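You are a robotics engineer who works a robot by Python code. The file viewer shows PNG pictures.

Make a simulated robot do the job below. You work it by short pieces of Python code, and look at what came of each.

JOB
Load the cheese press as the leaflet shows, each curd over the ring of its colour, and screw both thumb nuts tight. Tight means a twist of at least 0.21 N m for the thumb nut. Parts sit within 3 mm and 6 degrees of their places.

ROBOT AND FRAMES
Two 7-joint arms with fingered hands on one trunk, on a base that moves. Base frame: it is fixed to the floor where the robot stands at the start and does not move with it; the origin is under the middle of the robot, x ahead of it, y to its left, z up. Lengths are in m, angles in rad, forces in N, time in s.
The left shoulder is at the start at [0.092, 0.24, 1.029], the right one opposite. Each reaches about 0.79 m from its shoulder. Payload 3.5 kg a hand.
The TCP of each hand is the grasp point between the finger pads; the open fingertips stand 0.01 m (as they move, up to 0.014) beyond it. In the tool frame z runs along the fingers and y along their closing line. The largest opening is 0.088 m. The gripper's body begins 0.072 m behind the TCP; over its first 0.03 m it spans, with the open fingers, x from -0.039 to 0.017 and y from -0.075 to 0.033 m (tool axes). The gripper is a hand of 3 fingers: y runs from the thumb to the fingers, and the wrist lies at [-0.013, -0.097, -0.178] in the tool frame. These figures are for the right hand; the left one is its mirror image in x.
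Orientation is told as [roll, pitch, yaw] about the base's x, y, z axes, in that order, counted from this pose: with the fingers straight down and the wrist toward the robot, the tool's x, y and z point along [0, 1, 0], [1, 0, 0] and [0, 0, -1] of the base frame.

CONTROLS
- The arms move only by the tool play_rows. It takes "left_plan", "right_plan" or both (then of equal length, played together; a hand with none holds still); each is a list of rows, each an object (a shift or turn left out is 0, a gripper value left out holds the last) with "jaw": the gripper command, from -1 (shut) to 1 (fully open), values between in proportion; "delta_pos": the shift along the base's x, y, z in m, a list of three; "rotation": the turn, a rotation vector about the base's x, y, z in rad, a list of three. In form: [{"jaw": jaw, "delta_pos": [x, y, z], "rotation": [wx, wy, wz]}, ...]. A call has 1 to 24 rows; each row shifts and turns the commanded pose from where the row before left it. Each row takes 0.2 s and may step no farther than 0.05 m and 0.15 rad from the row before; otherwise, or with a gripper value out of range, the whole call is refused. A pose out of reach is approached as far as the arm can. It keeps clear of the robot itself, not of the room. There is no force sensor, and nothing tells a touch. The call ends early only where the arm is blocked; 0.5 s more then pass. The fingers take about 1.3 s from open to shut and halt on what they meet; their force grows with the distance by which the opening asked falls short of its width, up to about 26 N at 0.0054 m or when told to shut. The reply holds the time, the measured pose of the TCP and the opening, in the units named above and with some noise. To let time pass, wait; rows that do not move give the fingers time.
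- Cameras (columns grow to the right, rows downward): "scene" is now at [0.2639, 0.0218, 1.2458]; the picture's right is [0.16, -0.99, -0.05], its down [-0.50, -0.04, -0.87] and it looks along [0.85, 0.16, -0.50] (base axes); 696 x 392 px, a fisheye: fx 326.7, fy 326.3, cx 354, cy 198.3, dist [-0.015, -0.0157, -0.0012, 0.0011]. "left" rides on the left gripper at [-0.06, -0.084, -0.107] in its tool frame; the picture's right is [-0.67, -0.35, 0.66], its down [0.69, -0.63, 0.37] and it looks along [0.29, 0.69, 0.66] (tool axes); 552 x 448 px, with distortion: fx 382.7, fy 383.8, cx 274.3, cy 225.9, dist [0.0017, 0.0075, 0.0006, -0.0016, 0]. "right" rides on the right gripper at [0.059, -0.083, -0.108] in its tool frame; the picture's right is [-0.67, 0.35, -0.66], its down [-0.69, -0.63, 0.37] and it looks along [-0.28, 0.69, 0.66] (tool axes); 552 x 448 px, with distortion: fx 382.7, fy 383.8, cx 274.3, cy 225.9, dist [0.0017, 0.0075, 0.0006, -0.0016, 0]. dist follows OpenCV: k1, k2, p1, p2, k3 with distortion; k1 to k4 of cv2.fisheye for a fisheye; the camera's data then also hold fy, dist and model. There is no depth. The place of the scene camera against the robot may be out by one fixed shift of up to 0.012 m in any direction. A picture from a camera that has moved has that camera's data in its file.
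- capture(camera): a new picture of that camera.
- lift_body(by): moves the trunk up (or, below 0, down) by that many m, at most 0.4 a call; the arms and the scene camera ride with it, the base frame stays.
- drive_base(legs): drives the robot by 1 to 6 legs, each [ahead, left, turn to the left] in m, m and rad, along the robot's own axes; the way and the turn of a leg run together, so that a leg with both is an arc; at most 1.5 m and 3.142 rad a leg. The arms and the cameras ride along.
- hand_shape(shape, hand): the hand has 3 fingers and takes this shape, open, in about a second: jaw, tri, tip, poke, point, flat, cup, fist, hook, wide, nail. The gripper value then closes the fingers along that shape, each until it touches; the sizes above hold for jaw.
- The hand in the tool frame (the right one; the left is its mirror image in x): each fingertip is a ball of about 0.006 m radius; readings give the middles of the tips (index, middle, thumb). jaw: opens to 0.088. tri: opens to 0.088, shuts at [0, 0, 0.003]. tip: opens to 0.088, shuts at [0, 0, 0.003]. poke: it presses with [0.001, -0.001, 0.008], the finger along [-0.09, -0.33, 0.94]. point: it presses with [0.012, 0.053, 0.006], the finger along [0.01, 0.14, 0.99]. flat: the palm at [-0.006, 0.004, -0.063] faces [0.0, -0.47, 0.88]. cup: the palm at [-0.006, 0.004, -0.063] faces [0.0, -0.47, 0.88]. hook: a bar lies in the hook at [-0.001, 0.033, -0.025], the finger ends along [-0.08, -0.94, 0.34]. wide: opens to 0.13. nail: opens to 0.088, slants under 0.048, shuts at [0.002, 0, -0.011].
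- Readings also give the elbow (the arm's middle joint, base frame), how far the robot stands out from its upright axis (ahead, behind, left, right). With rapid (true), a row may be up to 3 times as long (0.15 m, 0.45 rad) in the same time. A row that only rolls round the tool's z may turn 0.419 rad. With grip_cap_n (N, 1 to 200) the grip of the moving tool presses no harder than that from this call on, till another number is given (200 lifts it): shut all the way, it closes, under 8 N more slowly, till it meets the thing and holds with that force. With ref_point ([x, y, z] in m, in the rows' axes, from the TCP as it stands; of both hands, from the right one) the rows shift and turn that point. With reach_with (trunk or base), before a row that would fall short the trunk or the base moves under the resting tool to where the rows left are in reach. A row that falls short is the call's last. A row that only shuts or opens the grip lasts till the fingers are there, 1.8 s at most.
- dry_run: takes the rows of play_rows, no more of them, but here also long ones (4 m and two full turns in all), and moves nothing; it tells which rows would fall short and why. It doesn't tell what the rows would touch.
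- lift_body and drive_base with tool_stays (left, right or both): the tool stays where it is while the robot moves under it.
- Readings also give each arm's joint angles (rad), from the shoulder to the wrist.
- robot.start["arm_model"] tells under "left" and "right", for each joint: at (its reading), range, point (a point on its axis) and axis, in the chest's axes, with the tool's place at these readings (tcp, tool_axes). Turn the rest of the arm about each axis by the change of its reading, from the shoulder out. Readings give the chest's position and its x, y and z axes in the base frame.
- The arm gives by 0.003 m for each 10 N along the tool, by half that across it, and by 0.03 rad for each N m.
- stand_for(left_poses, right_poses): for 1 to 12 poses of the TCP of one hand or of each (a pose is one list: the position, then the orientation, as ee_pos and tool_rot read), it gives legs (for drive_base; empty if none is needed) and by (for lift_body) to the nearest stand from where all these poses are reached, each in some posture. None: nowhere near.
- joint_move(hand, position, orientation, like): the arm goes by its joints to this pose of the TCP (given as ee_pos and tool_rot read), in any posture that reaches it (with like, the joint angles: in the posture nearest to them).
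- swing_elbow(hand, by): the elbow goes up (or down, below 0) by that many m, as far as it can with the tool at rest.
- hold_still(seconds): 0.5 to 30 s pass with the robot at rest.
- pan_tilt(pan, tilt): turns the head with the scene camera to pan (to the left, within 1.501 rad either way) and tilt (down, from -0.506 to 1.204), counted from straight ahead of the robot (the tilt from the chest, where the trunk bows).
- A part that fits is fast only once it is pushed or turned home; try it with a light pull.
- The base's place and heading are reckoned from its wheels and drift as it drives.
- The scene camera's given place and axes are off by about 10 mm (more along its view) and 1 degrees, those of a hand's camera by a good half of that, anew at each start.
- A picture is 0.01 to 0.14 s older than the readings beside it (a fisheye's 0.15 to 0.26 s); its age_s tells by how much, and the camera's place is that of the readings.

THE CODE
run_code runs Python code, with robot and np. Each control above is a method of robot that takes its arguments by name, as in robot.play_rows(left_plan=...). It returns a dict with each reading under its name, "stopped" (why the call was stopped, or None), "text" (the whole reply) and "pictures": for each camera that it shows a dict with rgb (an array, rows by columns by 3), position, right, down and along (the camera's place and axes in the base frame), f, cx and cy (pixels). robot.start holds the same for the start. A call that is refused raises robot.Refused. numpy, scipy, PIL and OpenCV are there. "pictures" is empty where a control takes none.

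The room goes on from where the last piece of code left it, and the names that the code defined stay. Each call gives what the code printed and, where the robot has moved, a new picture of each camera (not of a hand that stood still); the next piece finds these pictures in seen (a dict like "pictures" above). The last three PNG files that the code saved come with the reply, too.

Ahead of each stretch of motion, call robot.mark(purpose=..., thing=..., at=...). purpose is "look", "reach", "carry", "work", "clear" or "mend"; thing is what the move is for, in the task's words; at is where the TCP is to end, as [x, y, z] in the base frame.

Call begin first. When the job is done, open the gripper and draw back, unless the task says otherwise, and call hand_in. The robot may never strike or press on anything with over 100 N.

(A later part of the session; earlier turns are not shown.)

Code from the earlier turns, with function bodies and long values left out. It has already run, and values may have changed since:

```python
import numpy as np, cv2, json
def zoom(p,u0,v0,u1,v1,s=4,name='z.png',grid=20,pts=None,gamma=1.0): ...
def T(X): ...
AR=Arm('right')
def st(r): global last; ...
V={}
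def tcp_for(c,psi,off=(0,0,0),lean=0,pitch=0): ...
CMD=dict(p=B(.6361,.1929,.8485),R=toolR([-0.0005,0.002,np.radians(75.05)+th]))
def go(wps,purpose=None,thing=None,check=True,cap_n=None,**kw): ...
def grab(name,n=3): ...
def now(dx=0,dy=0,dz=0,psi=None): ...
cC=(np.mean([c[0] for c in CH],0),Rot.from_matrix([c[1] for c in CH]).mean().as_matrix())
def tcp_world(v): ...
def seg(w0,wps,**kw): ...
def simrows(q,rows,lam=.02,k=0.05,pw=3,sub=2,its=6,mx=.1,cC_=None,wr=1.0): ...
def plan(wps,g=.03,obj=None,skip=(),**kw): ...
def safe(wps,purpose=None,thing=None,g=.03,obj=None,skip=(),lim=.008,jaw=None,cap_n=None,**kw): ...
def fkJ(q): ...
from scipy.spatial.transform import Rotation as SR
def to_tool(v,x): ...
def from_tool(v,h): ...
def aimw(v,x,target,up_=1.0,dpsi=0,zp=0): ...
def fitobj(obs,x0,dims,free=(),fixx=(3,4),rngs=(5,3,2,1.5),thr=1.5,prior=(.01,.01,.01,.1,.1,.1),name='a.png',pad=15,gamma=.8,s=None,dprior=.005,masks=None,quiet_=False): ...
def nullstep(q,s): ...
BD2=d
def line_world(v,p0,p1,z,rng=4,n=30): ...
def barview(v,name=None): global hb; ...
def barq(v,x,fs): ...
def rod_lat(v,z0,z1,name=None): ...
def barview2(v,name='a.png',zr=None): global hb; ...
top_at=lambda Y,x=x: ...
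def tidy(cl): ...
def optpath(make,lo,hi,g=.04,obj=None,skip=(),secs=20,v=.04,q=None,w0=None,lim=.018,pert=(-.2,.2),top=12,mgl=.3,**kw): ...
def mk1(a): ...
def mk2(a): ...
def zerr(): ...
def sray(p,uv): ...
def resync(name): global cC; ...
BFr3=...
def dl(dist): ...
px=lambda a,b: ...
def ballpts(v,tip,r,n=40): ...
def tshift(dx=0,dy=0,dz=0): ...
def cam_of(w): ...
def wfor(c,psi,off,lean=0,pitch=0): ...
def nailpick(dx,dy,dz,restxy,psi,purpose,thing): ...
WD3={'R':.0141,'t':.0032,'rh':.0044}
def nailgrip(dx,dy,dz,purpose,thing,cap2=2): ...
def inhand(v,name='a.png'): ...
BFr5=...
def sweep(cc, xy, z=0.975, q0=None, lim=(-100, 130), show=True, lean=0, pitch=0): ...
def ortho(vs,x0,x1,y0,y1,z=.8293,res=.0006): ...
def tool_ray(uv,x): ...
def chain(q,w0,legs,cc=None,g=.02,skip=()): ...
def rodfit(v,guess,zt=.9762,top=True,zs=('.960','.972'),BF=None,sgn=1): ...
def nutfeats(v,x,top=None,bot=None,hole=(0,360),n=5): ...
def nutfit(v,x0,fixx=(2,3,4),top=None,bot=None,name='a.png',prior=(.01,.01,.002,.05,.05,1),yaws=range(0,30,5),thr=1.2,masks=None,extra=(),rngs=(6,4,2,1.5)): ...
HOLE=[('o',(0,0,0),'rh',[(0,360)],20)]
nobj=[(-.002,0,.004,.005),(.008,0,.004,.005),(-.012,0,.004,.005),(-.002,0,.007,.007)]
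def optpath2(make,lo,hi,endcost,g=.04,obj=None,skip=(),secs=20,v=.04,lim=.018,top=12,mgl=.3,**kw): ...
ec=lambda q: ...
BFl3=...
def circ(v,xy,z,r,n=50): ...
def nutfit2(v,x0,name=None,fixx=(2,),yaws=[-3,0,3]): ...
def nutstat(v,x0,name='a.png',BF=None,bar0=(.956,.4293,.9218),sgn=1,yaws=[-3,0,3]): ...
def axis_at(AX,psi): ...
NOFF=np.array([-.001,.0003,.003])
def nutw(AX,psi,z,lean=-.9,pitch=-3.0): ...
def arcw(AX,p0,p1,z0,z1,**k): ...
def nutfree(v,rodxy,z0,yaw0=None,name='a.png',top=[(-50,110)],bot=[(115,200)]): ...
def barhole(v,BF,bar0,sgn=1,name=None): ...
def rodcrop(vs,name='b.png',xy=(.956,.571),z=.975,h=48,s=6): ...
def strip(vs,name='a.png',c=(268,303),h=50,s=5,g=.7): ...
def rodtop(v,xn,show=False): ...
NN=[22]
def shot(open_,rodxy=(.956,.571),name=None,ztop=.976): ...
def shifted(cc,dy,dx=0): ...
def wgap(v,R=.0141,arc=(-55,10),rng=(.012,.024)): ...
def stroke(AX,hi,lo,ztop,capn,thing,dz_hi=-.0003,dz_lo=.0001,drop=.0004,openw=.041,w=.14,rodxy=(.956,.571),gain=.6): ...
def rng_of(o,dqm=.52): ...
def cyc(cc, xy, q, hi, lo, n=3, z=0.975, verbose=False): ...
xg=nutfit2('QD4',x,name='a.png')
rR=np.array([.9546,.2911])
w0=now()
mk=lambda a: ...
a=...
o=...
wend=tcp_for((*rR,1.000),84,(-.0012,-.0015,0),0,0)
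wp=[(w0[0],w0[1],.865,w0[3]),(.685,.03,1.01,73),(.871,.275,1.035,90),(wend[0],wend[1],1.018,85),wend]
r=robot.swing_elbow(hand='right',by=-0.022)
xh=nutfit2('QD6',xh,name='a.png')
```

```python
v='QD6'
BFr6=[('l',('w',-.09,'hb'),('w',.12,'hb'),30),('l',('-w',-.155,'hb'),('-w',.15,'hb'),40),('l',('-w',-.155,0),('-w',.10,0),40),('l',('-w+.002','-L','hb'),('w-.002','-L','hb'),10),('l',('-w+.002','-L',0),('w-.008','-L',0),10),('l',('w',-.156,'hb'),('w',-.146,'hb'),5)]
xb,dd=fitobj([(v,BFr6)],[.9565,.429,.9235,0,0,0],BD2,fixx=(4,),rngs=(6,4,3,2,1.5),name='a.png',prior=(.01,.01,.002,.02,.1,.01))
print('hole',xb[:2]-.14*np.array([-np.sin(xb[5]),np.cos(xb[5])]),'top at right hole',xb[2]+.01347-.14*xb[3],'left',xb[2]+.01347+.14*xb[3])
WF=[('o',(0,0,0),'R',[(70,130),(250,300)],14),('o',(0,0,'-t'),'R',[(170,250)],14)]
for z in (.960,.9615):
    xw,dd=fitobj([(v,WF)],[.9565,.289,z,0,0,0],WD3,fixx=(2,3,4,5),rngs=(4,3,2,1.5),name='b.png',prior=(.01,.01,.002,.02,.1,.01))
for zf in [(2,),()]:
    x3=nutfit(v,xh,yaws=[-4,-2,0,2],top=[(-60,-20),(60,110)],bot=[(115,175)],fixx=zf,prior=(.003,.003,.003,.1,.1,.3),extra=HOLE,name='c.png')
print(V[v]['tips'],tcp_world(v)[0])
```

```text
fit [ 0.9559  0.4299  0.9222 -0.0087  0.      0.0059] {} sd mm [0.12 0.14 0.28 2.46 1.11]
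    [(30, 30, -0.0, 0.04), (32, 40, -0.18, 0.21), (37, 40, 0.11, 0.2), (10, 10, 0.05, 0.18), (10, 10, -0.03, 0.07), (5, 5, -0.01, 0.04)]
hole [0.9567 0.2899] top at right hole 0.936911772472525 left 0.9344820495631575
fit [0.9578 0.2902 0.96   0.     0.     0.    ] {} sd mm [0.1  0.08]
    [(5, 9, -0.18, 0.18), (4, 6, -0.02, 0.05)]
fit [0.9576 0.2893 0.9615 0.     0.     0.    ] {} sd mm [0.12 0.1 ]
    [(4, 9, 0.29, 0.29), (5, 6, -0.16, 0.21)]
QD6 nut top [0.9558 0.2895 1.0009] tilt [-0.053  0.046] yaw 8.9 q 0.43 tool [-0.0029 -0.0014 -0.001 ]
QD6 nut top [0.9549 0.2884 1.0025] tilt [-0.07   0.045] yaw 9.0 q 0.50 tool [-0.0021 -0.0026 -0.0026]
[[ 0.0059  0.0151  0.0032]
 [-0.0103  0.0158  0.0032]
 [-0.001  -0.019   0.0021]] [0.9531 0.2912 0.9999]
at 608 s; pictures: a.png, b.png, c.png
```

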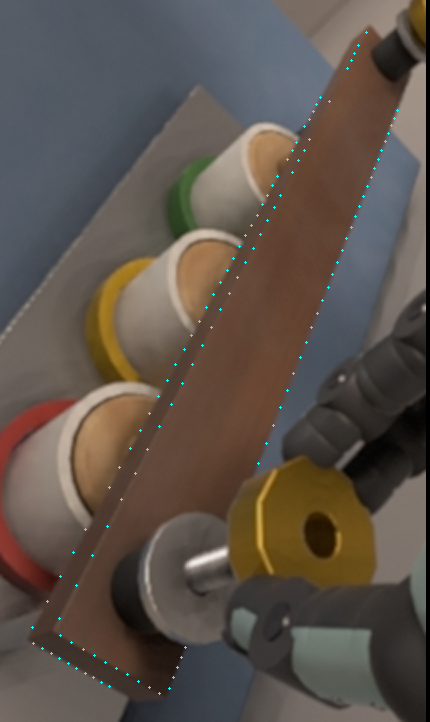

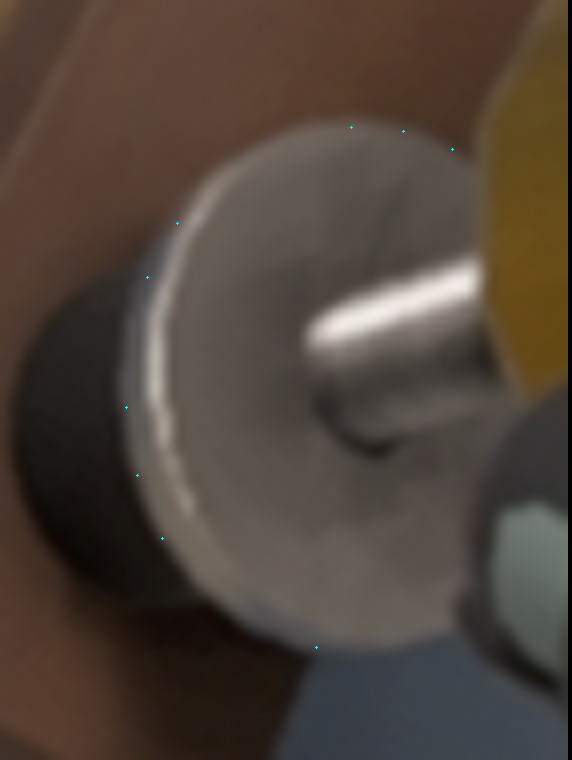

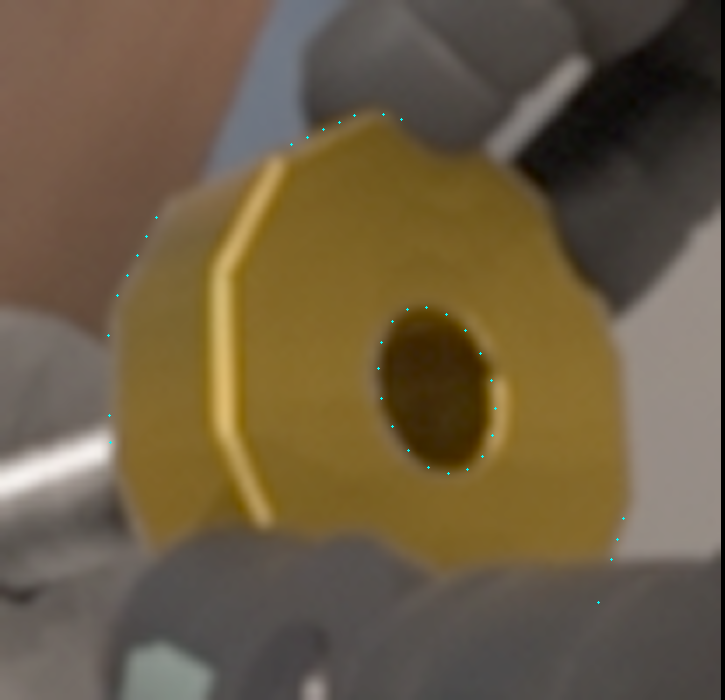

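```python
xa=np.r_[.9555,.2897,1.0009,-.045,.025,x3[5]]
w=aimw('QD6',xa,(.9570,.2898,.9795),up_=.8,zp=-.0133); print(np.round(w,4))
go([w],'carry','right thumb nut',v=.005)
grab('QD7'); v='QD7'
t0,R0=tcp_world('QD6'); t1,R1=tcp_world('QD7')
xp=np.r_[t1+R1@R0.T@(xa[:3]-t0),-.01,.005,xa[5]]
def relstat(v,xp,zw=.9607,name='a.png'):
    xb,dd=fitobj([(v,BFr6)],[.9559,.4299,.9222,-.008,0,.005],BD2,fixx=(4,),rngs=(6,4,3,2,1.5),name=None,prior=(.01,.01,.001,.004,.1,.01),quiet_=True)
    hole=xb[:2]-.14*np.array([-np.sin(xb[5]),np.cos(xb[5])]); zt_=xb[2]+.01347-.14*xb[3]
    print('hole',np.round(hole,4),'bar top at right %.4f tilt %.4f'%(zt_,xb[3]),'tcp',tcp_world(v)[0],'cmd',T(CMD['p']))
    x=nutfit(v,xp,yaws=[-4,-2,0,2,4],top=[(-60,-20),(60,110)],bot=[(115,175)],fixx=(2,),prior=(.003,.003,.003,.05,.05,.3),extra=HOLE,name=name)
    ax=SR.from_rotvec([x[3],x[4],0]).apply([0,0,1.]); print('foot',np.round(x[:3]-.0133*ax,4)); return x,hole
xh,hole=relstat(v,xp)
zoom(V[v],150,240,330,400,s=6,name='b.png',gamma=.6,pts=circ(v,hole,.9607,.0141))
```

```text
[ 0.9551  0.293   0.9919 84.0175  0.9241 -2.1701]
t 608.9 stop None TCP [0.9545 0.2919 0.9933] rp [-0.013 -0.039] psi 84.1 gap 0.0217 q [-0.342, 1.641, -0.473, 1.173, -0.321, 0.714, 1.363] E [0.748 0.074 1.338] clr 0.216
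   cmd [0.9551 0.293  0.9919] err mm/mrad [-0.6 -1.   1.4  1.4  3.   1.8]
hole [0.9565 0.2896] bar top at right 0.9358 tilt -0.0078 tcp [0.9545 0.2921 0.992 ] cmd [0.9551 0.293  0.9919]
QD7 nut top [0.957  0.2903 0.993 ] tilt [-0.002  0.024] yaw 7.2 q 0.42 tool [-0.0027 -0.0015 -0.001 ]
foot [0.9567 0.2902 0.9797]
at 609 s; pictures: scene, right, a.png, b.png
```

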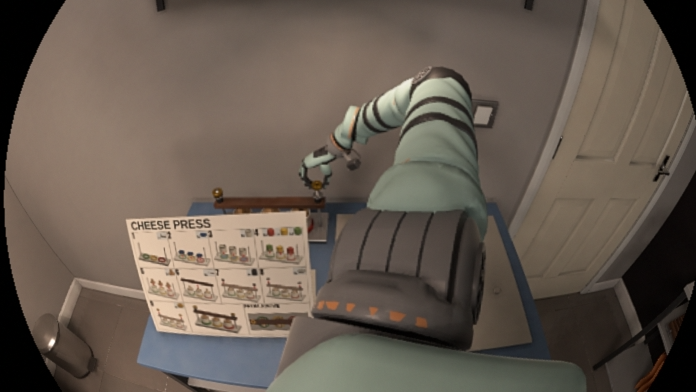

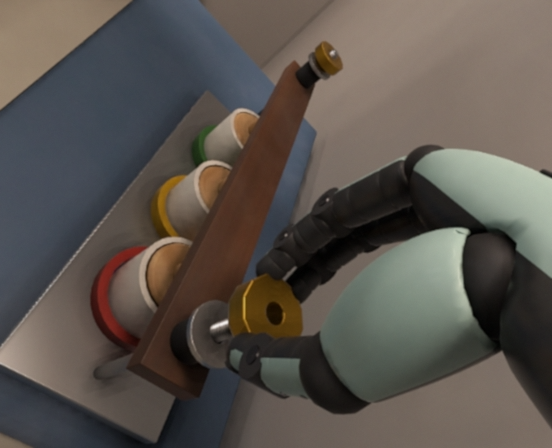

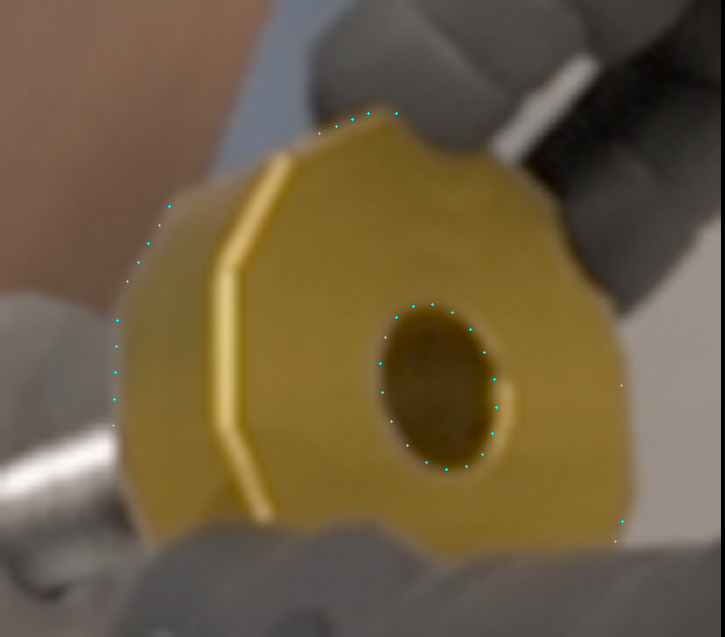

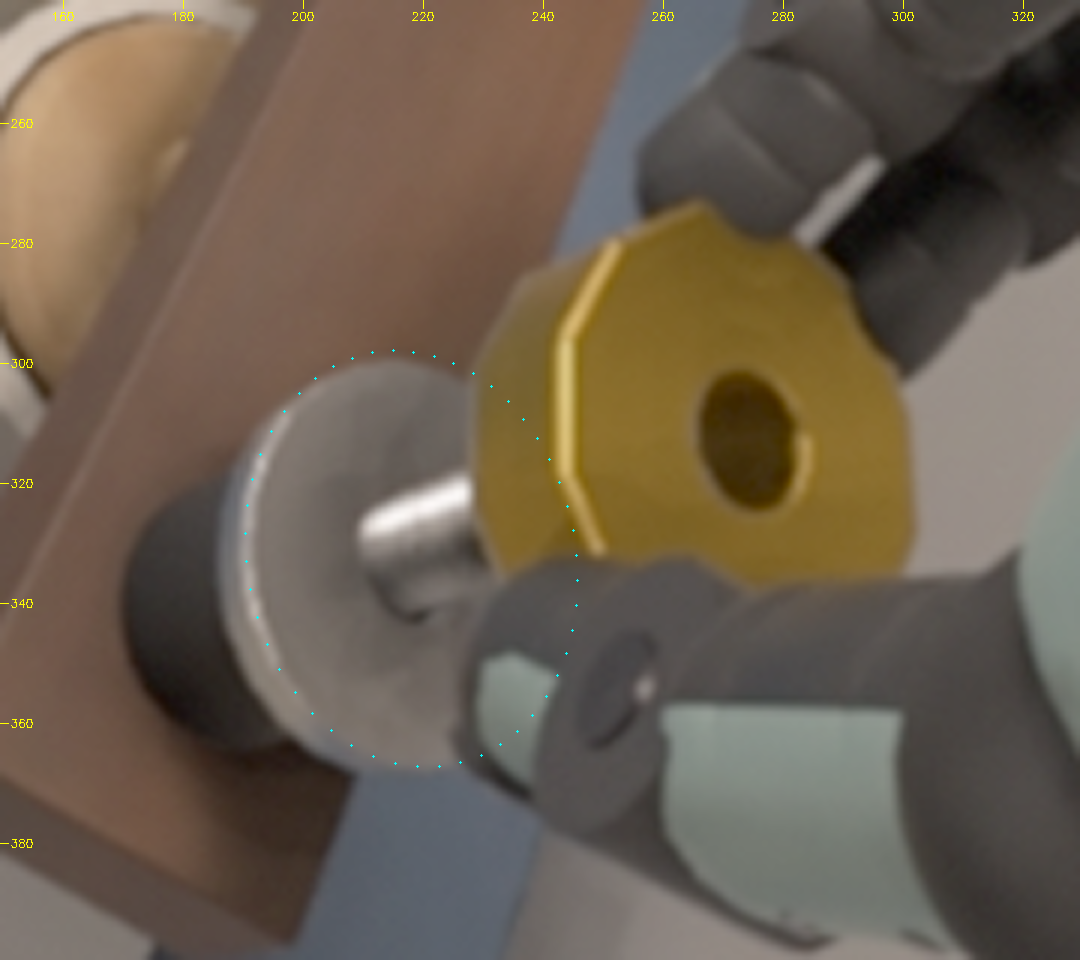

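```python
go([now(0,-.0005,-.002),now(0,-.0005,-.009)],'carry','right thumb nut',v=.002,blend=0,ease=False)
grab('QD8'); v='QD8'; V[v]['contact']=True
t0,R0=tcp_world('QD7'); t1,R1=tcp_world(v)
xp=np.r_[t1+R1@R0.T@(xh[:3]-t0),xh[3:]]
xh2,hole=relstat(v,xp); print(V[v]['tips'])
strip(['QD7','QD8'],'b.png',c=(245,315),h=80,s=4)
```

```text
t 610.1 stop None TCP [0.9539 0.2918 0.983 ] rp [-0.013 -0.041] psi 84.2 gap 0.0211 q [-0.314, 1.611, -0.492, 1.154, -0.344, 0.712, 1.361] E [0.749 0.076 1.329] clr 0.211
   cmd [0.9551 0.2925 0.9829] err mm/mrad [-1.3 -0.7  0.1  3.4  2.8  2.8]
hole [0.957  0.2907] bar top at right 0.9366 tilt -0.0059 tcp [0.9543 0.2921 0.9826] cmd [0.9551 0.2925 0.9829]
QD8 nut top [0.9561 0.29   0.9836] tilt [ 0.047 -0.02 ] yaw 6.6 q 0.51 tool [-0.002  -0.0019 -0.001 ]
foot [0.9564 0.2906 0.9703]
[[ 0.0059  0.0151  0.0032]
 [-0.0103  0.0158  0.0032]
 [ 0.0009 -0.0184  0.0036]]
at 610 s; pictures: scene, right, a.png, b.png
```

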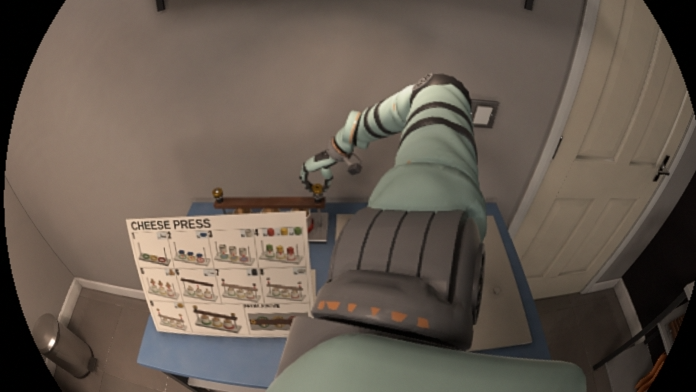

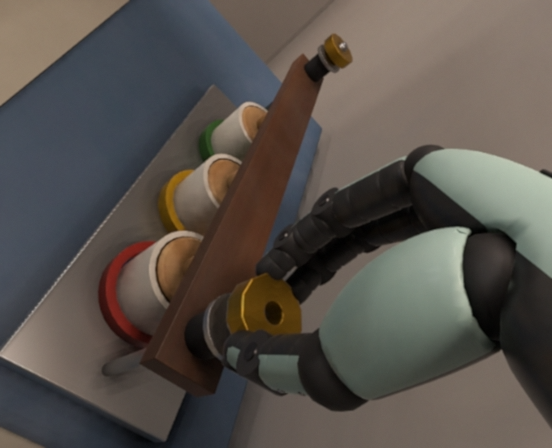

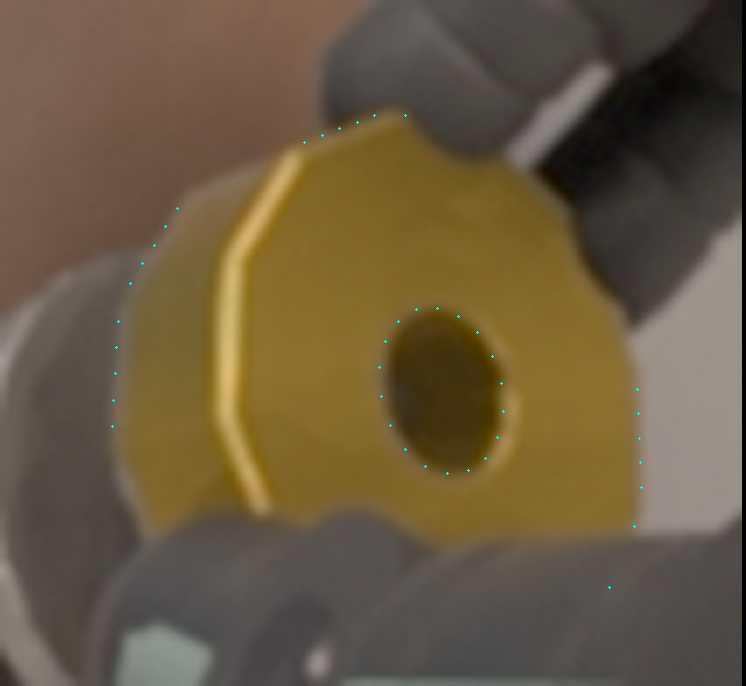

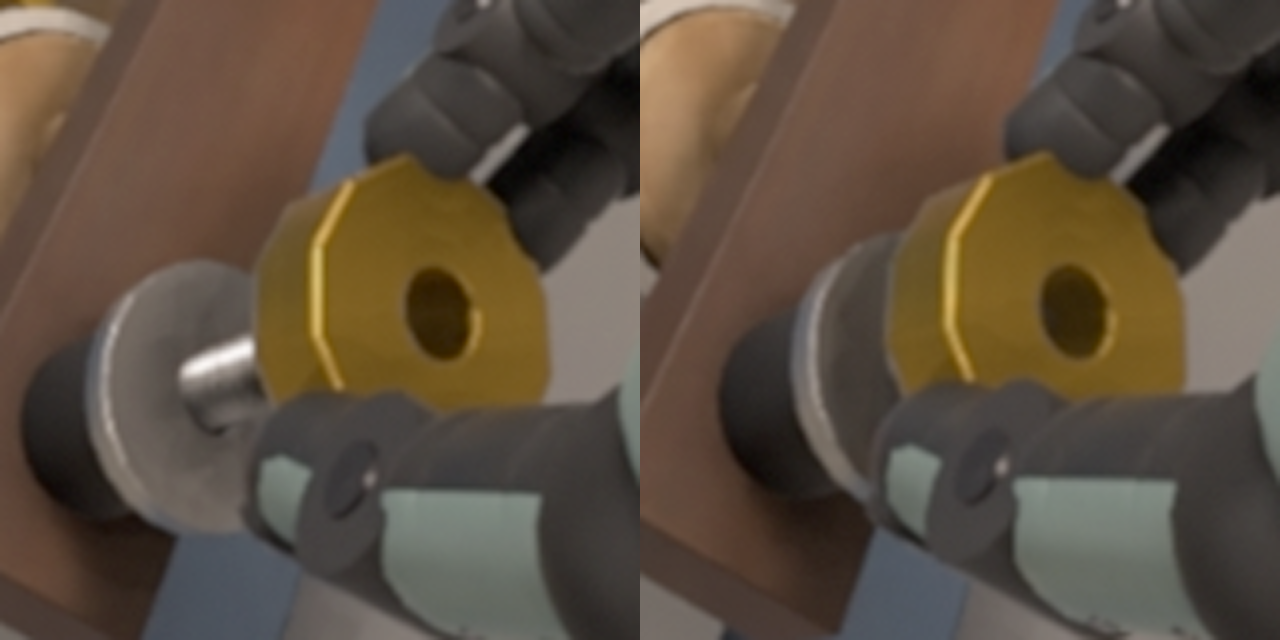

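```python
go([now(.0006,.0005,-.002),now(.0006,.0005,-.0056)],'carry','right thumb nut',v=.002,blend=0,ease=False)
grab('QD9'); v='QD9'; V[v]['contact']=True
t0,R0=tcp_world('QD8'); t1,R1=tcp_world(v)
xp=np.r_[t1+R1@R0.T@(xh2[:3]-t0),0,0,xh2[5]]
xh3,hole=relstat(v,xp); print(V[v]['tips'])
strip(['QD8','QD9'],'b.png',c=(245,315),h=80,s=4)
```

```text
t 611.0 stop None TCP [0.9555 0.2913 0.9774] rp [-0.016 -0.041] psi 84.2 gap 0.0213 q [-0.288, 1.592, -0.508, 1.134, -0.363, 0.717, 1.363] E [0.75  0.081 1.327] clr 0.209
   cmd [0.9557 0.293  0.9773] err mm/mrad [-0.3 -1.6  0.1  3.1 -0.2  2.6]
hole [0.957  0.2897] bar top at right 0.9362 tilt -0.0058 tcp [0.9552 0.2914 0.9772] cmd [0.9557 0.293  0.9773]
QD9 nut top [0.9567 0.2895 0.9782] tilt [ 0.03  -0.006] yaw 5.7 q 0.66 tool [-0.0017 -0.0016 -0.001 ]
foot [0.9568 0.2899 0.9649]
[[ 0.0059  0.0151  0.0032]
 [-0.0103  0.0158  0.0032]
 [ 0.0011 -0.0179  0.0021]]
at 611 s; pictures: scene, right, a.png, b.png
```

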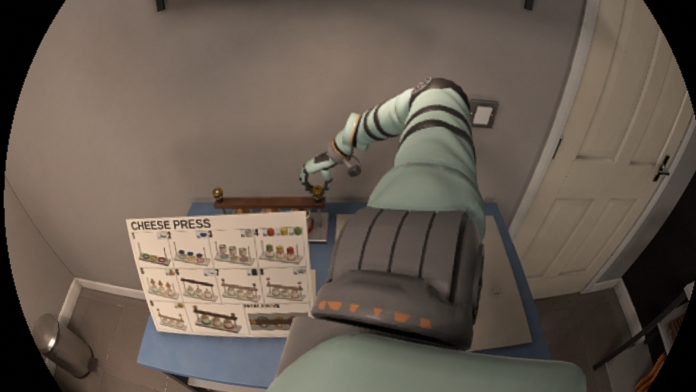

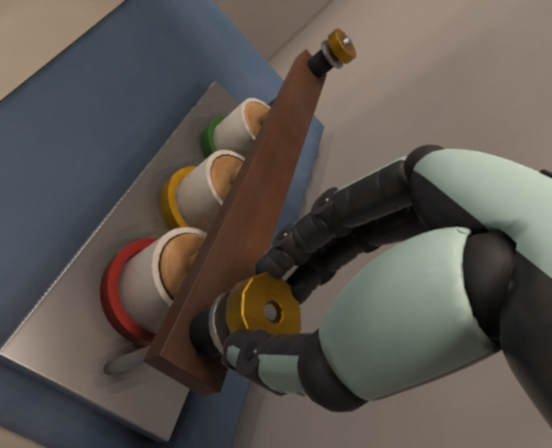

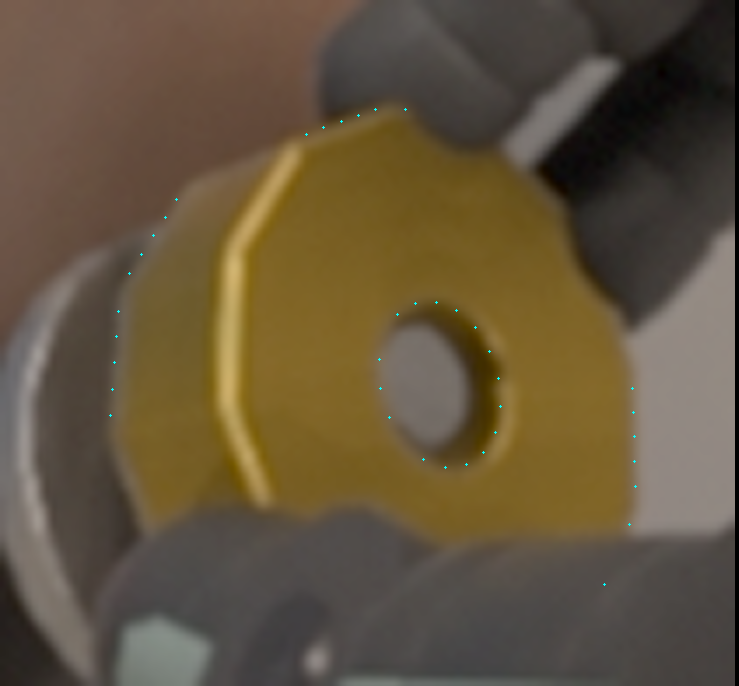

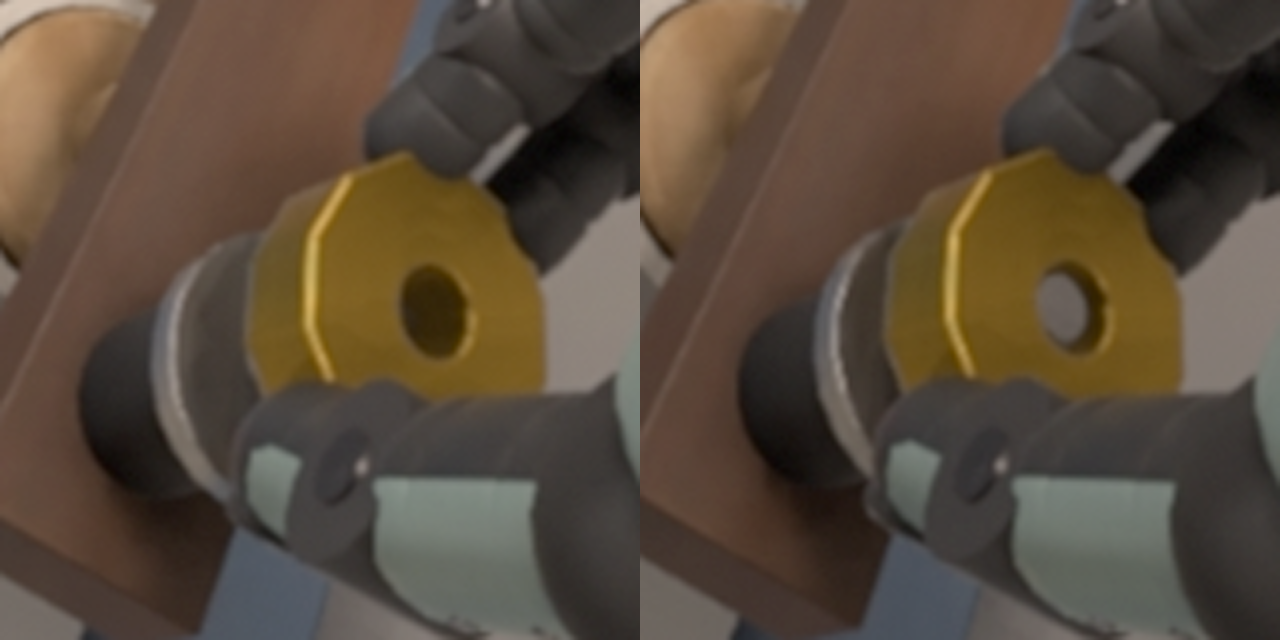

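```python
AXR={-40:(.9574,.2908),84:(.9573,.2913)}
NOFF0=NOFF.copy(); NOFF=np.array([-.0017,-.0012,.003]); LP=dict(lean=0.3,pitch=-2.0)
z=now()[2]
ws=[nutw(AXR,p,zz,**LP) for p,zz in zip(np.linspace(78,-38,16),np.interp(np.linspace(78,-38,16),[-38,50,84],[z-.0021,z-.0015,z]))]
print(np.round(now(),4),np.round(ws[0],4))
cl,o=plan(ws,g=.022,skip=('rodR','slR'),v=.003,w=.13,blend=0); print(np.round(o[::2,:11],2))
r=go(ws,'work','right thumb nut',v=.003,w=.13,blend=0)
v,x,h=shot(False,(.957,.29),name='a.png',ztop=.977); wgap(v); print(last['right_fingertips'])
```

```text
[ 0.9557  0.293   0.9773 84.0175  0.9241 -2.1701] [ 0.9559  0.2927  0.977  78.      0.3    -2.    ]
plan n 18 end q [ 0.2   1.55 -0.79  1.45  1.41 -1.54  2.64] E [0.76 0.13 1.31] maxdq 0.16 mg 0.36 err 0.000 {'leaf': (0.038, 6, 16), 'b0': (0.03, 3, 2), 'b1': (0.03, 17, 2), 'b2': (0.029, 17, 2), 'b3': (0.031, 17, 2), 'b4': (0.033, 3, 0), 'b5': (0.038, 1, 0)}
[[-0.31  1.61 -0.5   1.17 -0.32  0.65  1.42  0.75  0.07  1.33  0.21]
 [-0.41  1.67 -0.48  1.31 -0.13  0.35  1.64  0.75  0.07  1.35  0.19]
 [-0.41  1.73 -0.53  1.44  0.04  0.06  1.87  0.75  0.08  1.36  0.17]
 [-0.23  1.78 -0.75  1.54  0.29 -0.2   2.    0.75  0.09  1.37  0.14]
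 [-0.11  1.78 -0.83  1.61  0.59 -0.47  2.04  0.76  0.1   1.37  0.12]
 [-0.05  1.75 -0.82  1.63  0.83 -0.74  2.14  0.76  0.1   1.36  0.11]
 [ 0.02  1.7  -0.8   1.62  1.02 -1.    2.27  0.76  0.1   1.35  0.1 ]
 [ 0.1   1.63 -0.79  1.56  1.2  -1.26  2.43  0.76  0.11  1.33  0.1 ]
 [ 0.18  1.56 -0.79  1.48  1.36 -1.49  2.6   0.76  0.13  1.31  0.11]]
t 614.9 stop None TCP [0.9596 0.2912 0.9761] rp [-0.002 -0.038] psi -38.0 gap 0.0207 q [0.232, 1.555, -0.838, 1.452, 1.414, -1.52, 2.642] E [0.763 0.132 1.318] clr 0.117
   cmd [0.9593 0.2915 0.9752] err mm/mrad [ 0.3 -0.2  0.9  0.6 -4.4 -0.6]
N36 nut top [0.9565 0.2919 0.977 ] tilt [0. 0.] yaw 6.6 q 0.53 tool [-0.0008 -0.0026 -0.0012]
N36 rod over nut top 0.32 mm side -0.7 px area 164 px/mm 1.99
N36 washer top 15.25  bottom 19.35 mm under the nut top
[[0.0057, 0.0149, 0.003], [-0.0103, 0.0158, 0.0032], [0.0011, -0.0188, 0.0033]]
at 615 s; pictures: scene, right, a.png
```

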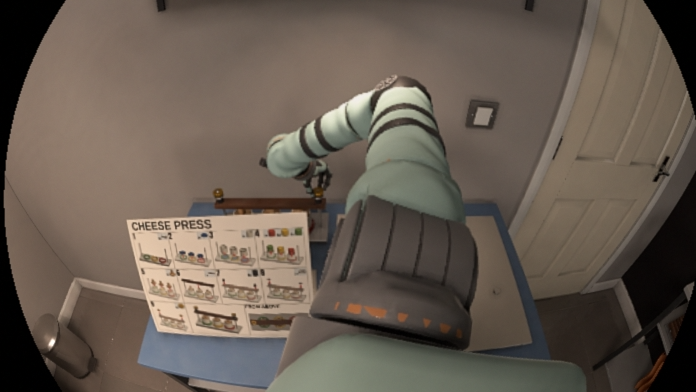

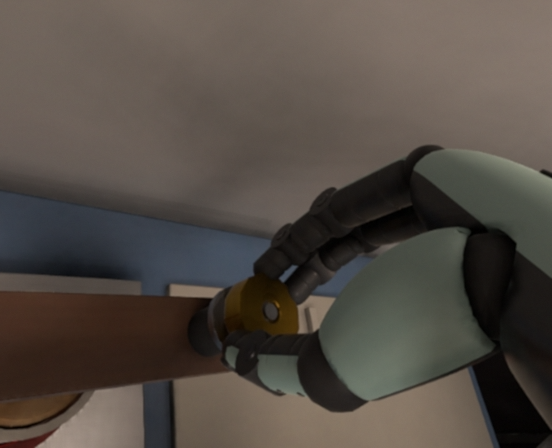

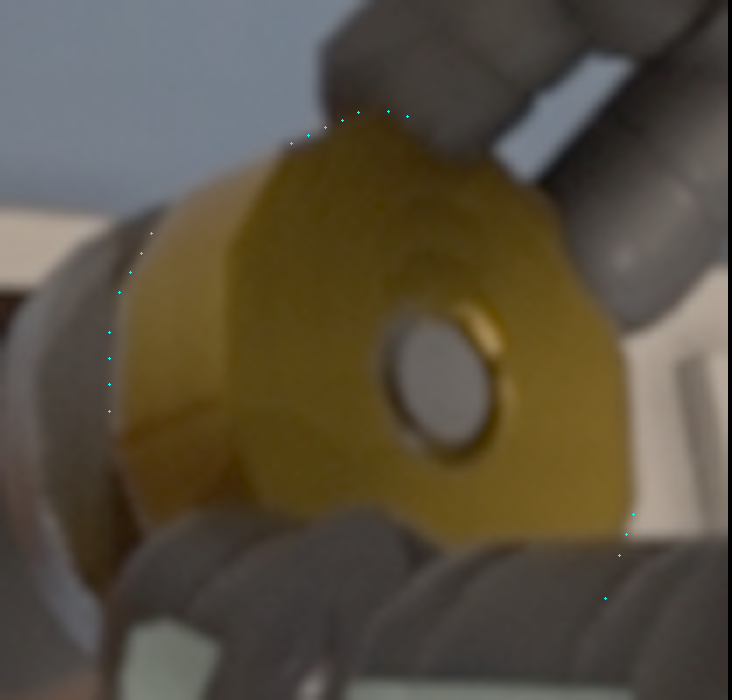

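```python
NOFF=np.array([-.0012,0,.003]); AXR={-40:(.9571,.2919),84:(.9573,.2913)}; LP=dict(lean=0.,pitch=-2.0)
def okcycle(AX,hi,lo,z):
    q=np.array(last['right_joint angles']); w0=now()
    rows=seg(w0,arcw(AX,w0[3],hi,z,z,**LP),v=.005,w=.148,blend=0)+[{}]*2+seg(nutw(AX,hi,z,**LP),arcw(AX,hi,lo,z,z,**LP),v=.003,w=.14,blend=0)
    o=simrows(q,rows,lam=.01,its=8,k=.08); dq=np.abs(np.diff(np.vstack([q,o[:,:7]]),axis=0)).max(); mg=np.minimum(o[:,:7]-AR.rg[:,0],AR.rg[:,1]-o[:,:7]).min()
    print('   sim dq %.2f mg %.2f err %.3f clr %.3f'%(dq,mg,o[:,11].max(),o[:,10].min())); return dq<.55 and mg>.2 and o[:,11].max()<.001 and o[:,10].min()>.07
zt=.9763; pyaw=6.6
for i in range(3):
    if not okcycle(AXR,86,-40,zt): break
    v,x,h=stroke(AXR,86,-40,zt,7,'right thumb nut',dz_hi=-.0008,dz_lo=-.0006,drop=.00043,rodxy=(.957,.291)); zt-=.00043; a,b=wgap(v,rng=(.010,.022))
    yaw=np.degrees(x[5])%30; tn=(pyaw-yaw-109)%30+109; print('turn (mod 30, expect about 124):',tn); pyaw=yaw
strip(['N%d'%k for k in range(36,NN[0]+1)],'a.png',c=(258,308),h=65,s=3)
```

```text
sim dq 0.22 mg 0.32 err 0.000 clr 0.100
t 619.7 stop None TCP [0.9547 0.2894 0.9749] rp [ 0.002 -0.034] psi 86.1 gap 0.0399 q [-0.293, 1.548, -0.435, 1.091, -0.506, 0.799, 1.389] E [0.749 0.072 1.312] clr 0.212
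   cmd [0.9561 0.2913 0.9755] err mm/mrad [-1.4 -1.9 -0.6 -0.8  2.1  1.1]
t 624.6 stop None TCP [0.9574 0.2902 0.9754] rp [ 0.    -0.038] psi -39.9 gap 0.023 q [0.332, 1.578, -0.976, 1.457, 1.45, -1.503, 2.688] E [0.762 0.142 1.325] clr 0.116
   cmd [0.9578 0.2929 0.9751] err mm/mrad [-0.4 -2.6  0.3 -2.  -2.4  2.2]
N37 nut top [0.9571 0.2907 0.9759] tilt [0. 0.] yaw 5.9 q 0.59 tool [ 0.0001 -0.0003 -0.0004]
N37 rod over nut top 0.69 mm side -0.3 px area 158 px/mm 1.96
N37 washer top 15.15  bottom 19.40 mm under the nut top
turn (mod 30, expect about 124): 120.66428145832883
   sim dq 0.30 mg 0.31 err 0.000 clr 0.100
t 629.4 stop None TCP [0.9551 0.2901 0.9759] rp [ 0.002 -0.04 ] psi 86.1 gap 0.0416 q [-0.318, 1.508, -0.346, 1.075, -0.618, 0.822, 1.433] E [0.745 0.066 1.303] clr 0.212
   cmd [0.9561 0.2913 0.9751] err mm/mrad [-1.  -1.2  0.8  5.2  1.6  2.1]
t 633.9 stop None TCP [0.9578 0.294  0.9759] rp [-0.002 -0.038] psi -39.8 gap 0.0225 q [0.424, 1.59, -1.105, 1.456, 1.463, -1.464, 2.691] E [0.766 0.15  1.332] clr 0.117
   cmd [0.9578 0.2929 0.9756] err mm/mrad [ 0.   1.1  0.3 -3.5 -1.1  3.1]
N38 nut top [0.9565 0.2921 0.9754] tilt [0. 0.] yaw 14.4 q 0.56 tool [-0.0011 -0.0003  0.0003]
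N38 rod over nut top 1.32 mm side -0.1 px area 175 px/mm 1.96
N38 washer top 15.10  bottom 19.20 mm under the nut top
turn (mod 30, expect about 124): 111.55021065913844
   sim dq 0.37 mg 0.31 err 0.000 clr 0.098
t 638.7 stop None TCP [0.9559 0.2894 0.9758] rp [-0.001 -0.038] psi 85.9 gap 0.0412 q [-0.358, 1.463, -0.223, 1.08, -0.763, 0.846, 1.501] E [0.743 0.063 1.291] clr 0.211
   cmd [0.9561 0.2913 0.9746] err mm/mrad [-0.2 -1.8  1.2  3.  -1.2 -2. ]
t 643.7 stop None TCP [0.9588 0.2916 0.9748] rp [-0.003 -0.031] psi -40.3 gap 0.024 q [0.545, 1.613, -1.269, 1.459, 1.489, -1.41, 2.69] E [0.766 0.157 1.338] clr 0.119
   cmd [0.9578 0.2929 0.9753] err mm/mrad [ 1.  -1.3 -0.5  0.2  4.9 -4.9]
N39 nut top [0.9567 0.2911 0.975 ] tilt [0. 0.] yaw 2.2 q 0.52 tool [-0.0011 -0.0008 -0.001 ]
N39 rod over nut top 0.45 mm side -0.2 px area 272 px/mm 1.97
N39 washer top 14.75  bottom 18.40 mm under the nut top
turn (mod 30, expect about 124): 132.16787368477554
at 644 s; pictures: scene, right, a.png
```

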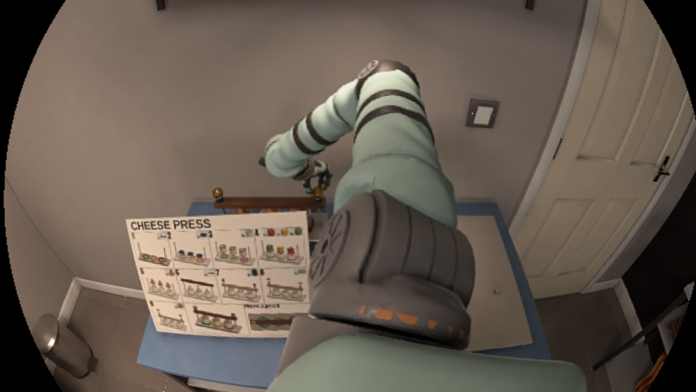

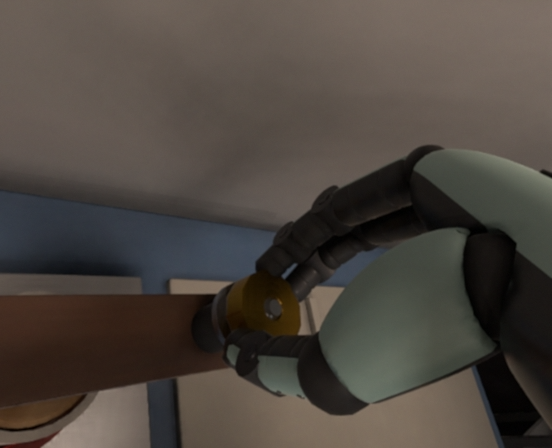

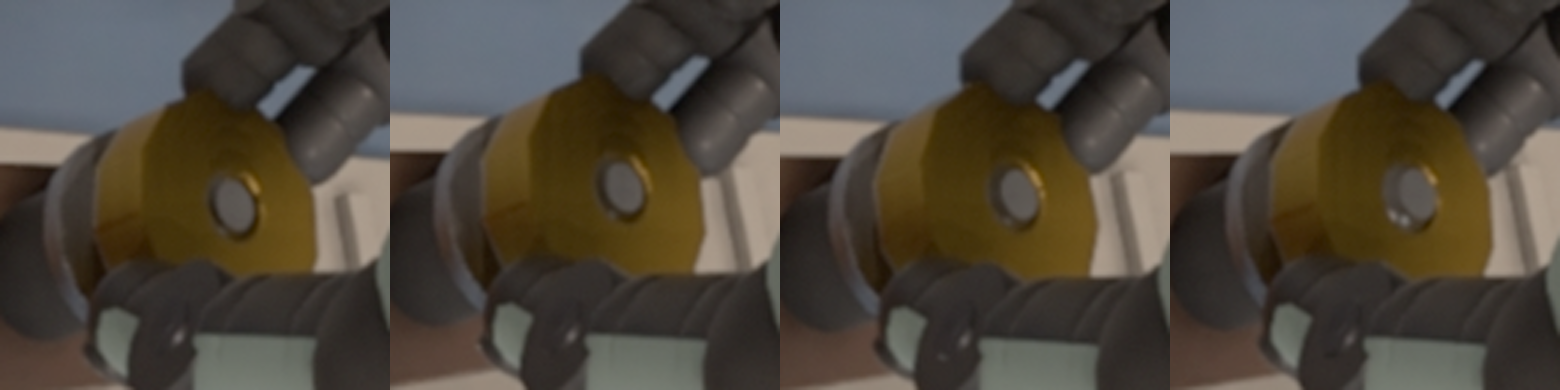

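```python
def simcycle(q,AX,hi,lo,z):
    w0=now()
    r1=seg(w0,arcw(AX,w0[3],hi,z,z,**LP),v=.005,w=.148,blend=0)+[{}]*2
    o=simrows(q,r1+seg(nutw(AX,hi,z,**LP),arcw(AX,hi,lo,z,z,**LP),v=.003,w=.14,blend=0),lam=.01,its=8,k=.08)
    return np.abs(np.diff(np.vstack([q,o[:,:7]]),axis=0)).max(),o[len(r1)-1,:7],o[-1,:7],o[:,10].min()
q=np.array(last['right_joint angles'])
for s in (0,-.3,-.6,-.8,-1.0,-1.2,-1.4,.3,.6,.8,1.0,1.2):
    qq=nullstep(q,s) if s else q; E=cC[0]+cC[1]@fkJ(qq)[2][3]; d,qh,ql,c=simcycle(qq,AXR,86,-40,.975)
    print(s,np.round(qq[:3],2),np.round(E,3),'dq %.2f'%d,np.round(qh,2),np.round(ql[:3],2),'%.3f'%c)
```

```text
0 [ 0.55  1.61 -1.27] [0.768 0.154 1.338] dq 0.49 [-0.36  1.45 -0.2   1.09 -0.82  0.85  1.54] [ 0.57  1.61 -1.31] 0.101
-0.3 [ 0.38  1.59 -1.03] [0.767 0.143 1.326] dq 0.30 [-0.32  1.52 -0.37  1.09 -0.6   0.8   1.44] [ 0.4   1.59 -1.08] 0.101
-0.6 [ 0.22  1.54 -0.8 ] [0.764 0.131 1.31 ] dq 0.19 [-0.23  1.59 -0.57  1.09 -0.39  0.78  1.34] [ 0.23  1.55 -0.82] 0.101
-0.8 [ 0.12  1.5  -0.64] [0.762 0.123 1.297] dq 0.18 [-0.14  1.63 -0.73  1.1  -0.25  0.77  1.26] [ 0.11  1.49 -0.62] 0.101
-1.0 [ 0.04  1.44 -0.49] [0.758 0.116 1.281] dq 0.18 [-0.03  1.66 -0.91  1.11 -0.12  0.77  1.18] [ 0.01  1.41 -0.42] 0.101
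-1.2 [-0.02  1.37 -0.34] [0.753 0.109 1.263] dq 0.35 [ 0.09  1.68 -1.09  1.11 -0.02  0.78  1.12] [-0.05  1.31 -0.25] 0.101
-1.4 [-0.06  1.29 -0.21] [0.746 0.103 1.241] dq 0.60 [ 0.19  1.69 -1.23  1.11  0.06  0.78  1.07] [-0.07  1.22 -0.11] 0.100
0.3 [ 0.72  1.62 -1.5 ] [0.768 0.164 1.349] dq 0.73 [-0.38  1.38 -0.06  1.08 -1.01  0.9   1.6 ] [ 0.72  1.62 -1.51] 0.101
0.6 [ 0.9   1.62 -1.74] [0.768 0.176 1.359] dq 0.83 [-0.38  1.35 -0.01  1.08 -1.08  0.93  1.62] [ 0.76  1.62 -1.55] 0.101
0.8 [ 1.01  1.61 -1.89] [0.768 0.184 1.365] dq 0.92 [-0.38  1.35  0.    1.08 -1.11  0.94  1.63] [ 0.76  1.62 -1.55] 0.101
1.0 [ 1.13  1.6  -2.05] [0.767 0.193 1.371] dq 0.84 [-0.38  1.33  0.03  1.08 -1.15  0.95  1.64] [ 0.76  1.62 -1.55] 0.101
1.2 [ 1.24  1.57 -2.2 ] [0.766 0.203 1.377] dq 0.75 [ 1.48  1.73 -2.52  1.37 -2.07 -0.63  2.95] [ 1.38  1.52 -2.42] 0.101
at 644 s; pictures: none, as the robot has not moved
```

```python
robot.mark(purpose='work',thing='right thumb nut',at=[float(x) for x in CMD['p']])
r=robot.swing_elbow(hand='right',by=-0.05); st(r)
def rstroke(capn,hi=86,lo=-40,drop=.00043):
    global zt,pyaw
    v,x,h=stroke(AXR,hi,lo,zt,capn,'right thumb nut',dz_hi=-.0012,dz_lo=-.001,drop=drop,rodxy=(.957,.291)); zt-=drop; a,b=wgap(v,rng=(.010,.022))
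    yaw=np.degrees(x[5])%30; tn=(pyaw-yaw-109)%30+109; print('turn (mod 30, expect about 124): %.1f'%tn,last['right_fingertips']); pyaw=yaw
    return a,b,tn
for i in range(4):
    if not okcycle(AXR,86,-40,zt): break
    a,b,tn=rstroke(7)
strip(['N%d'%k for k in range(NN[0]-3,NN[0]+1)],'a.png',c=(258,308),h=65,s=3)
```

```text
t 645.0 stop None TCP [0.9585 0.2917 0.9751] rp [-0.004 -0.031] psi -40.3 gap 0.0226 q [0.099, 1.477, -0.593, 1.435, 1.396, -1.653, 2.655] E [0.76  0.124 1.296] clr 0.117
   sim dq 0.18 mg 0.35 err 0.000 clr 0.100
t 649.9 stop None TCP [0.9553 0.2901 0.972 ] rp [ 0.002 -0.041] psi 85.8 gap 0.0396 q [-0.133, 1.613, -0.747, 1.086, -0.225, 0.782, 1.227] E [0.751 0.09  1.324] clr 0.210
   cmd [0.9561 0.2913 0.9738] err mm/mrad [-0.8 -1.2 -1.8  6.2  1.6 -2.9]
t 654.8 stop None TCP [0.9559 0.2913 0.9716] rp [ 0.001 -0.038] psi -40.2 gap 0.0228 q [0.073, 1.452, -0.548, 1.435, 1.37, -1.674, 2.66] E [0.756 0.12  1.287] clr 0.111
   cmd [0.9578 0.2929 0.9727] err mm/mrad [-1.9 -1.6 -1.1 -1.2 -3.  -2.8]
N40 nut top [0.9554 0.292  0.9746] tilt [0. 0.] yaw 5.5 q 0.74 tool [ 0.0005 -0.0005 -0.0029]
N40 rod over nut top 0.27 mm side -0.3 px area 303 px/mm 2.01
N40 washer top 14.15  bottom 17.90 mm under the nut top
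turn (mod 30, expect about 124): 116.7 [[0.0049, 0.0182, 0.0025], [-0.0087, 0.0167, 0.0033], [0.0011, -0.0177, 0.002]]
   sim dq 0.18 mg 0.35 err 0.000 clr 0.098
t 659.5 stop None TCP [0.9557 0.2902 0.9718] rp [ 0.002 -0.032] psi 86.2 gap 0.0393 q [-0.117, 1.616, -0.764, 1.086, -0.23, 0.784, 1.236] E [0.749 0.093 1.328] clr 0.210
   cmd [0.9561 0.2913 0.9734] err mm/mrad [-0.4 -1.1 -1.6 -2.8  2.2  3.1]
t 664.3 stop None TCP [0.9575 0.291  0.9724] rp [ 0.    -0.041] psi -40.0 gap 0.0205 q [0.079, 1.464, -0.559, 1.44, 1.377, -1.67, 2.66] E [0.756 0.121 1.285] clr 0.112
   cmd [0.9578 0.2929 0.9724] err mm/mrad [-0.3 -1.8 -0.  -3.9 -4.7 -0.8]
N41 nut top [0.9557 0.2908 0.9741] tilt [0. 0.] yaw 10.6 q 0.61 tool [-0.0014 -0.001  -0.0018]
N41 rod over nut top 0.54 mm side 0.2 px area 308 px/mm 1.99
N41 washer top 14.00  bottom 17.70 mm under the nut top
turn (mod 30, expect about 124): 114.9 [[0.0043, 0.0158, 0.0032], [-0.0086, 0.0166, 0.0028], [0.0007, -0.0169, 0.0026]]
   sim dq 0.18 mg 0.35 err 0.000 clr 0.100
t 669.0 stop None TCP [0.9543 0.2896 0.973 ] rp [ 0.005 -0.038] psi 85.8 gap 0.0403 q [-0.115, 1.628, -0.778, 1.096, -0.199, 0.778, 1.222] E [0.753 0.093 1.328] clr 0.210
   cmd [0.9561 0.2913 0.9729] err mm/mrad [-1.8 -1.7  0.1  3.4  4.8 -3.8]
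t 673.9 stop None TCP [0.9592 0.2925 0.9712] rp [-0.003 -0.037] psi -39.9 gap 0.0239 q [0.086, 1.457, -0.562, 1.431, 1.379, -1.672, 2.655] E [0.757 0.122 1.286] clr 0.113
   cmd [0.9578 0.2929 0.973 ] err mm/mrad [ 1.4 -0.4 -1.8 -3.6  0.3  1. ]
N42 nut top [0.9565 0.2923 0.9737] tilt [0. 0.] yaw 7.5 q 0.61 tool [-0.0011 -0.0013 -0.0024]
N42 rod over nut top 0.69 mm side -0.2 px area 304 px/mm 2.01
N42 washer top 13.40  bottom 17.10 mm under the nut top
turn (mod 30, expect about 124): 123.1 [[0.0058, 0.0161, 0.0032], [-0.0093, 0.0185, 0.0028], [-0.0006, -0.018, 0.0014]]
   sim dq 0.18 mg 0.35 err 0.000 clr 0.099
t 678.5 stop None TCP [0.9547 0.2902 0.9737] rp [ 0.008 -0.036] psi 85.8 gap 0.0403 q [-0.113, 1.623, -0.78, 1.091, -0.206, 0.782, 1.225] E [0.756 0.093 1.326] clr 0.211
   cmd [0.9561 0.2913 0.9725] err mm/mrad [-1.4 -1.1  1.2  1.7  7.9 -3.7]
t 683.4 stop None TCP [0.9569 0.2934 0.9721] rp [-0.002 -0.038] psi -39.9 gap 0.0225 q [0.068, 1.45, -0.538, 1.436, 1.37, -1.676, 2.651] E [0.757 0.119 1.284] clr 0.112
   cmd [0.9578 0.2929 0.9732] err mm/mrad [-0.9  0.5 -1.1 -3.5 -1.1  1.1]
N43 nut top [0.956  0.2931 0.9733] tilt [0. 0.] yaw 6.5 q 0.65 tool [-0.0004 -0.0005 -0.0013]
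N43 rod over nut top 0.95 mm side -0.5 px area 334 px/mm 1.98
N43 washer top 13.05  bottom 16.65 mm under the nut top
turn (mod 30, expect about 124): 121.1 [[0.0049, 0.018, 0.0025], [-0.0103, 0.0176, 0.0035], [0.0001, -0.0183, 0.0021]]
at 683 s; pictures: scene, a.png
```

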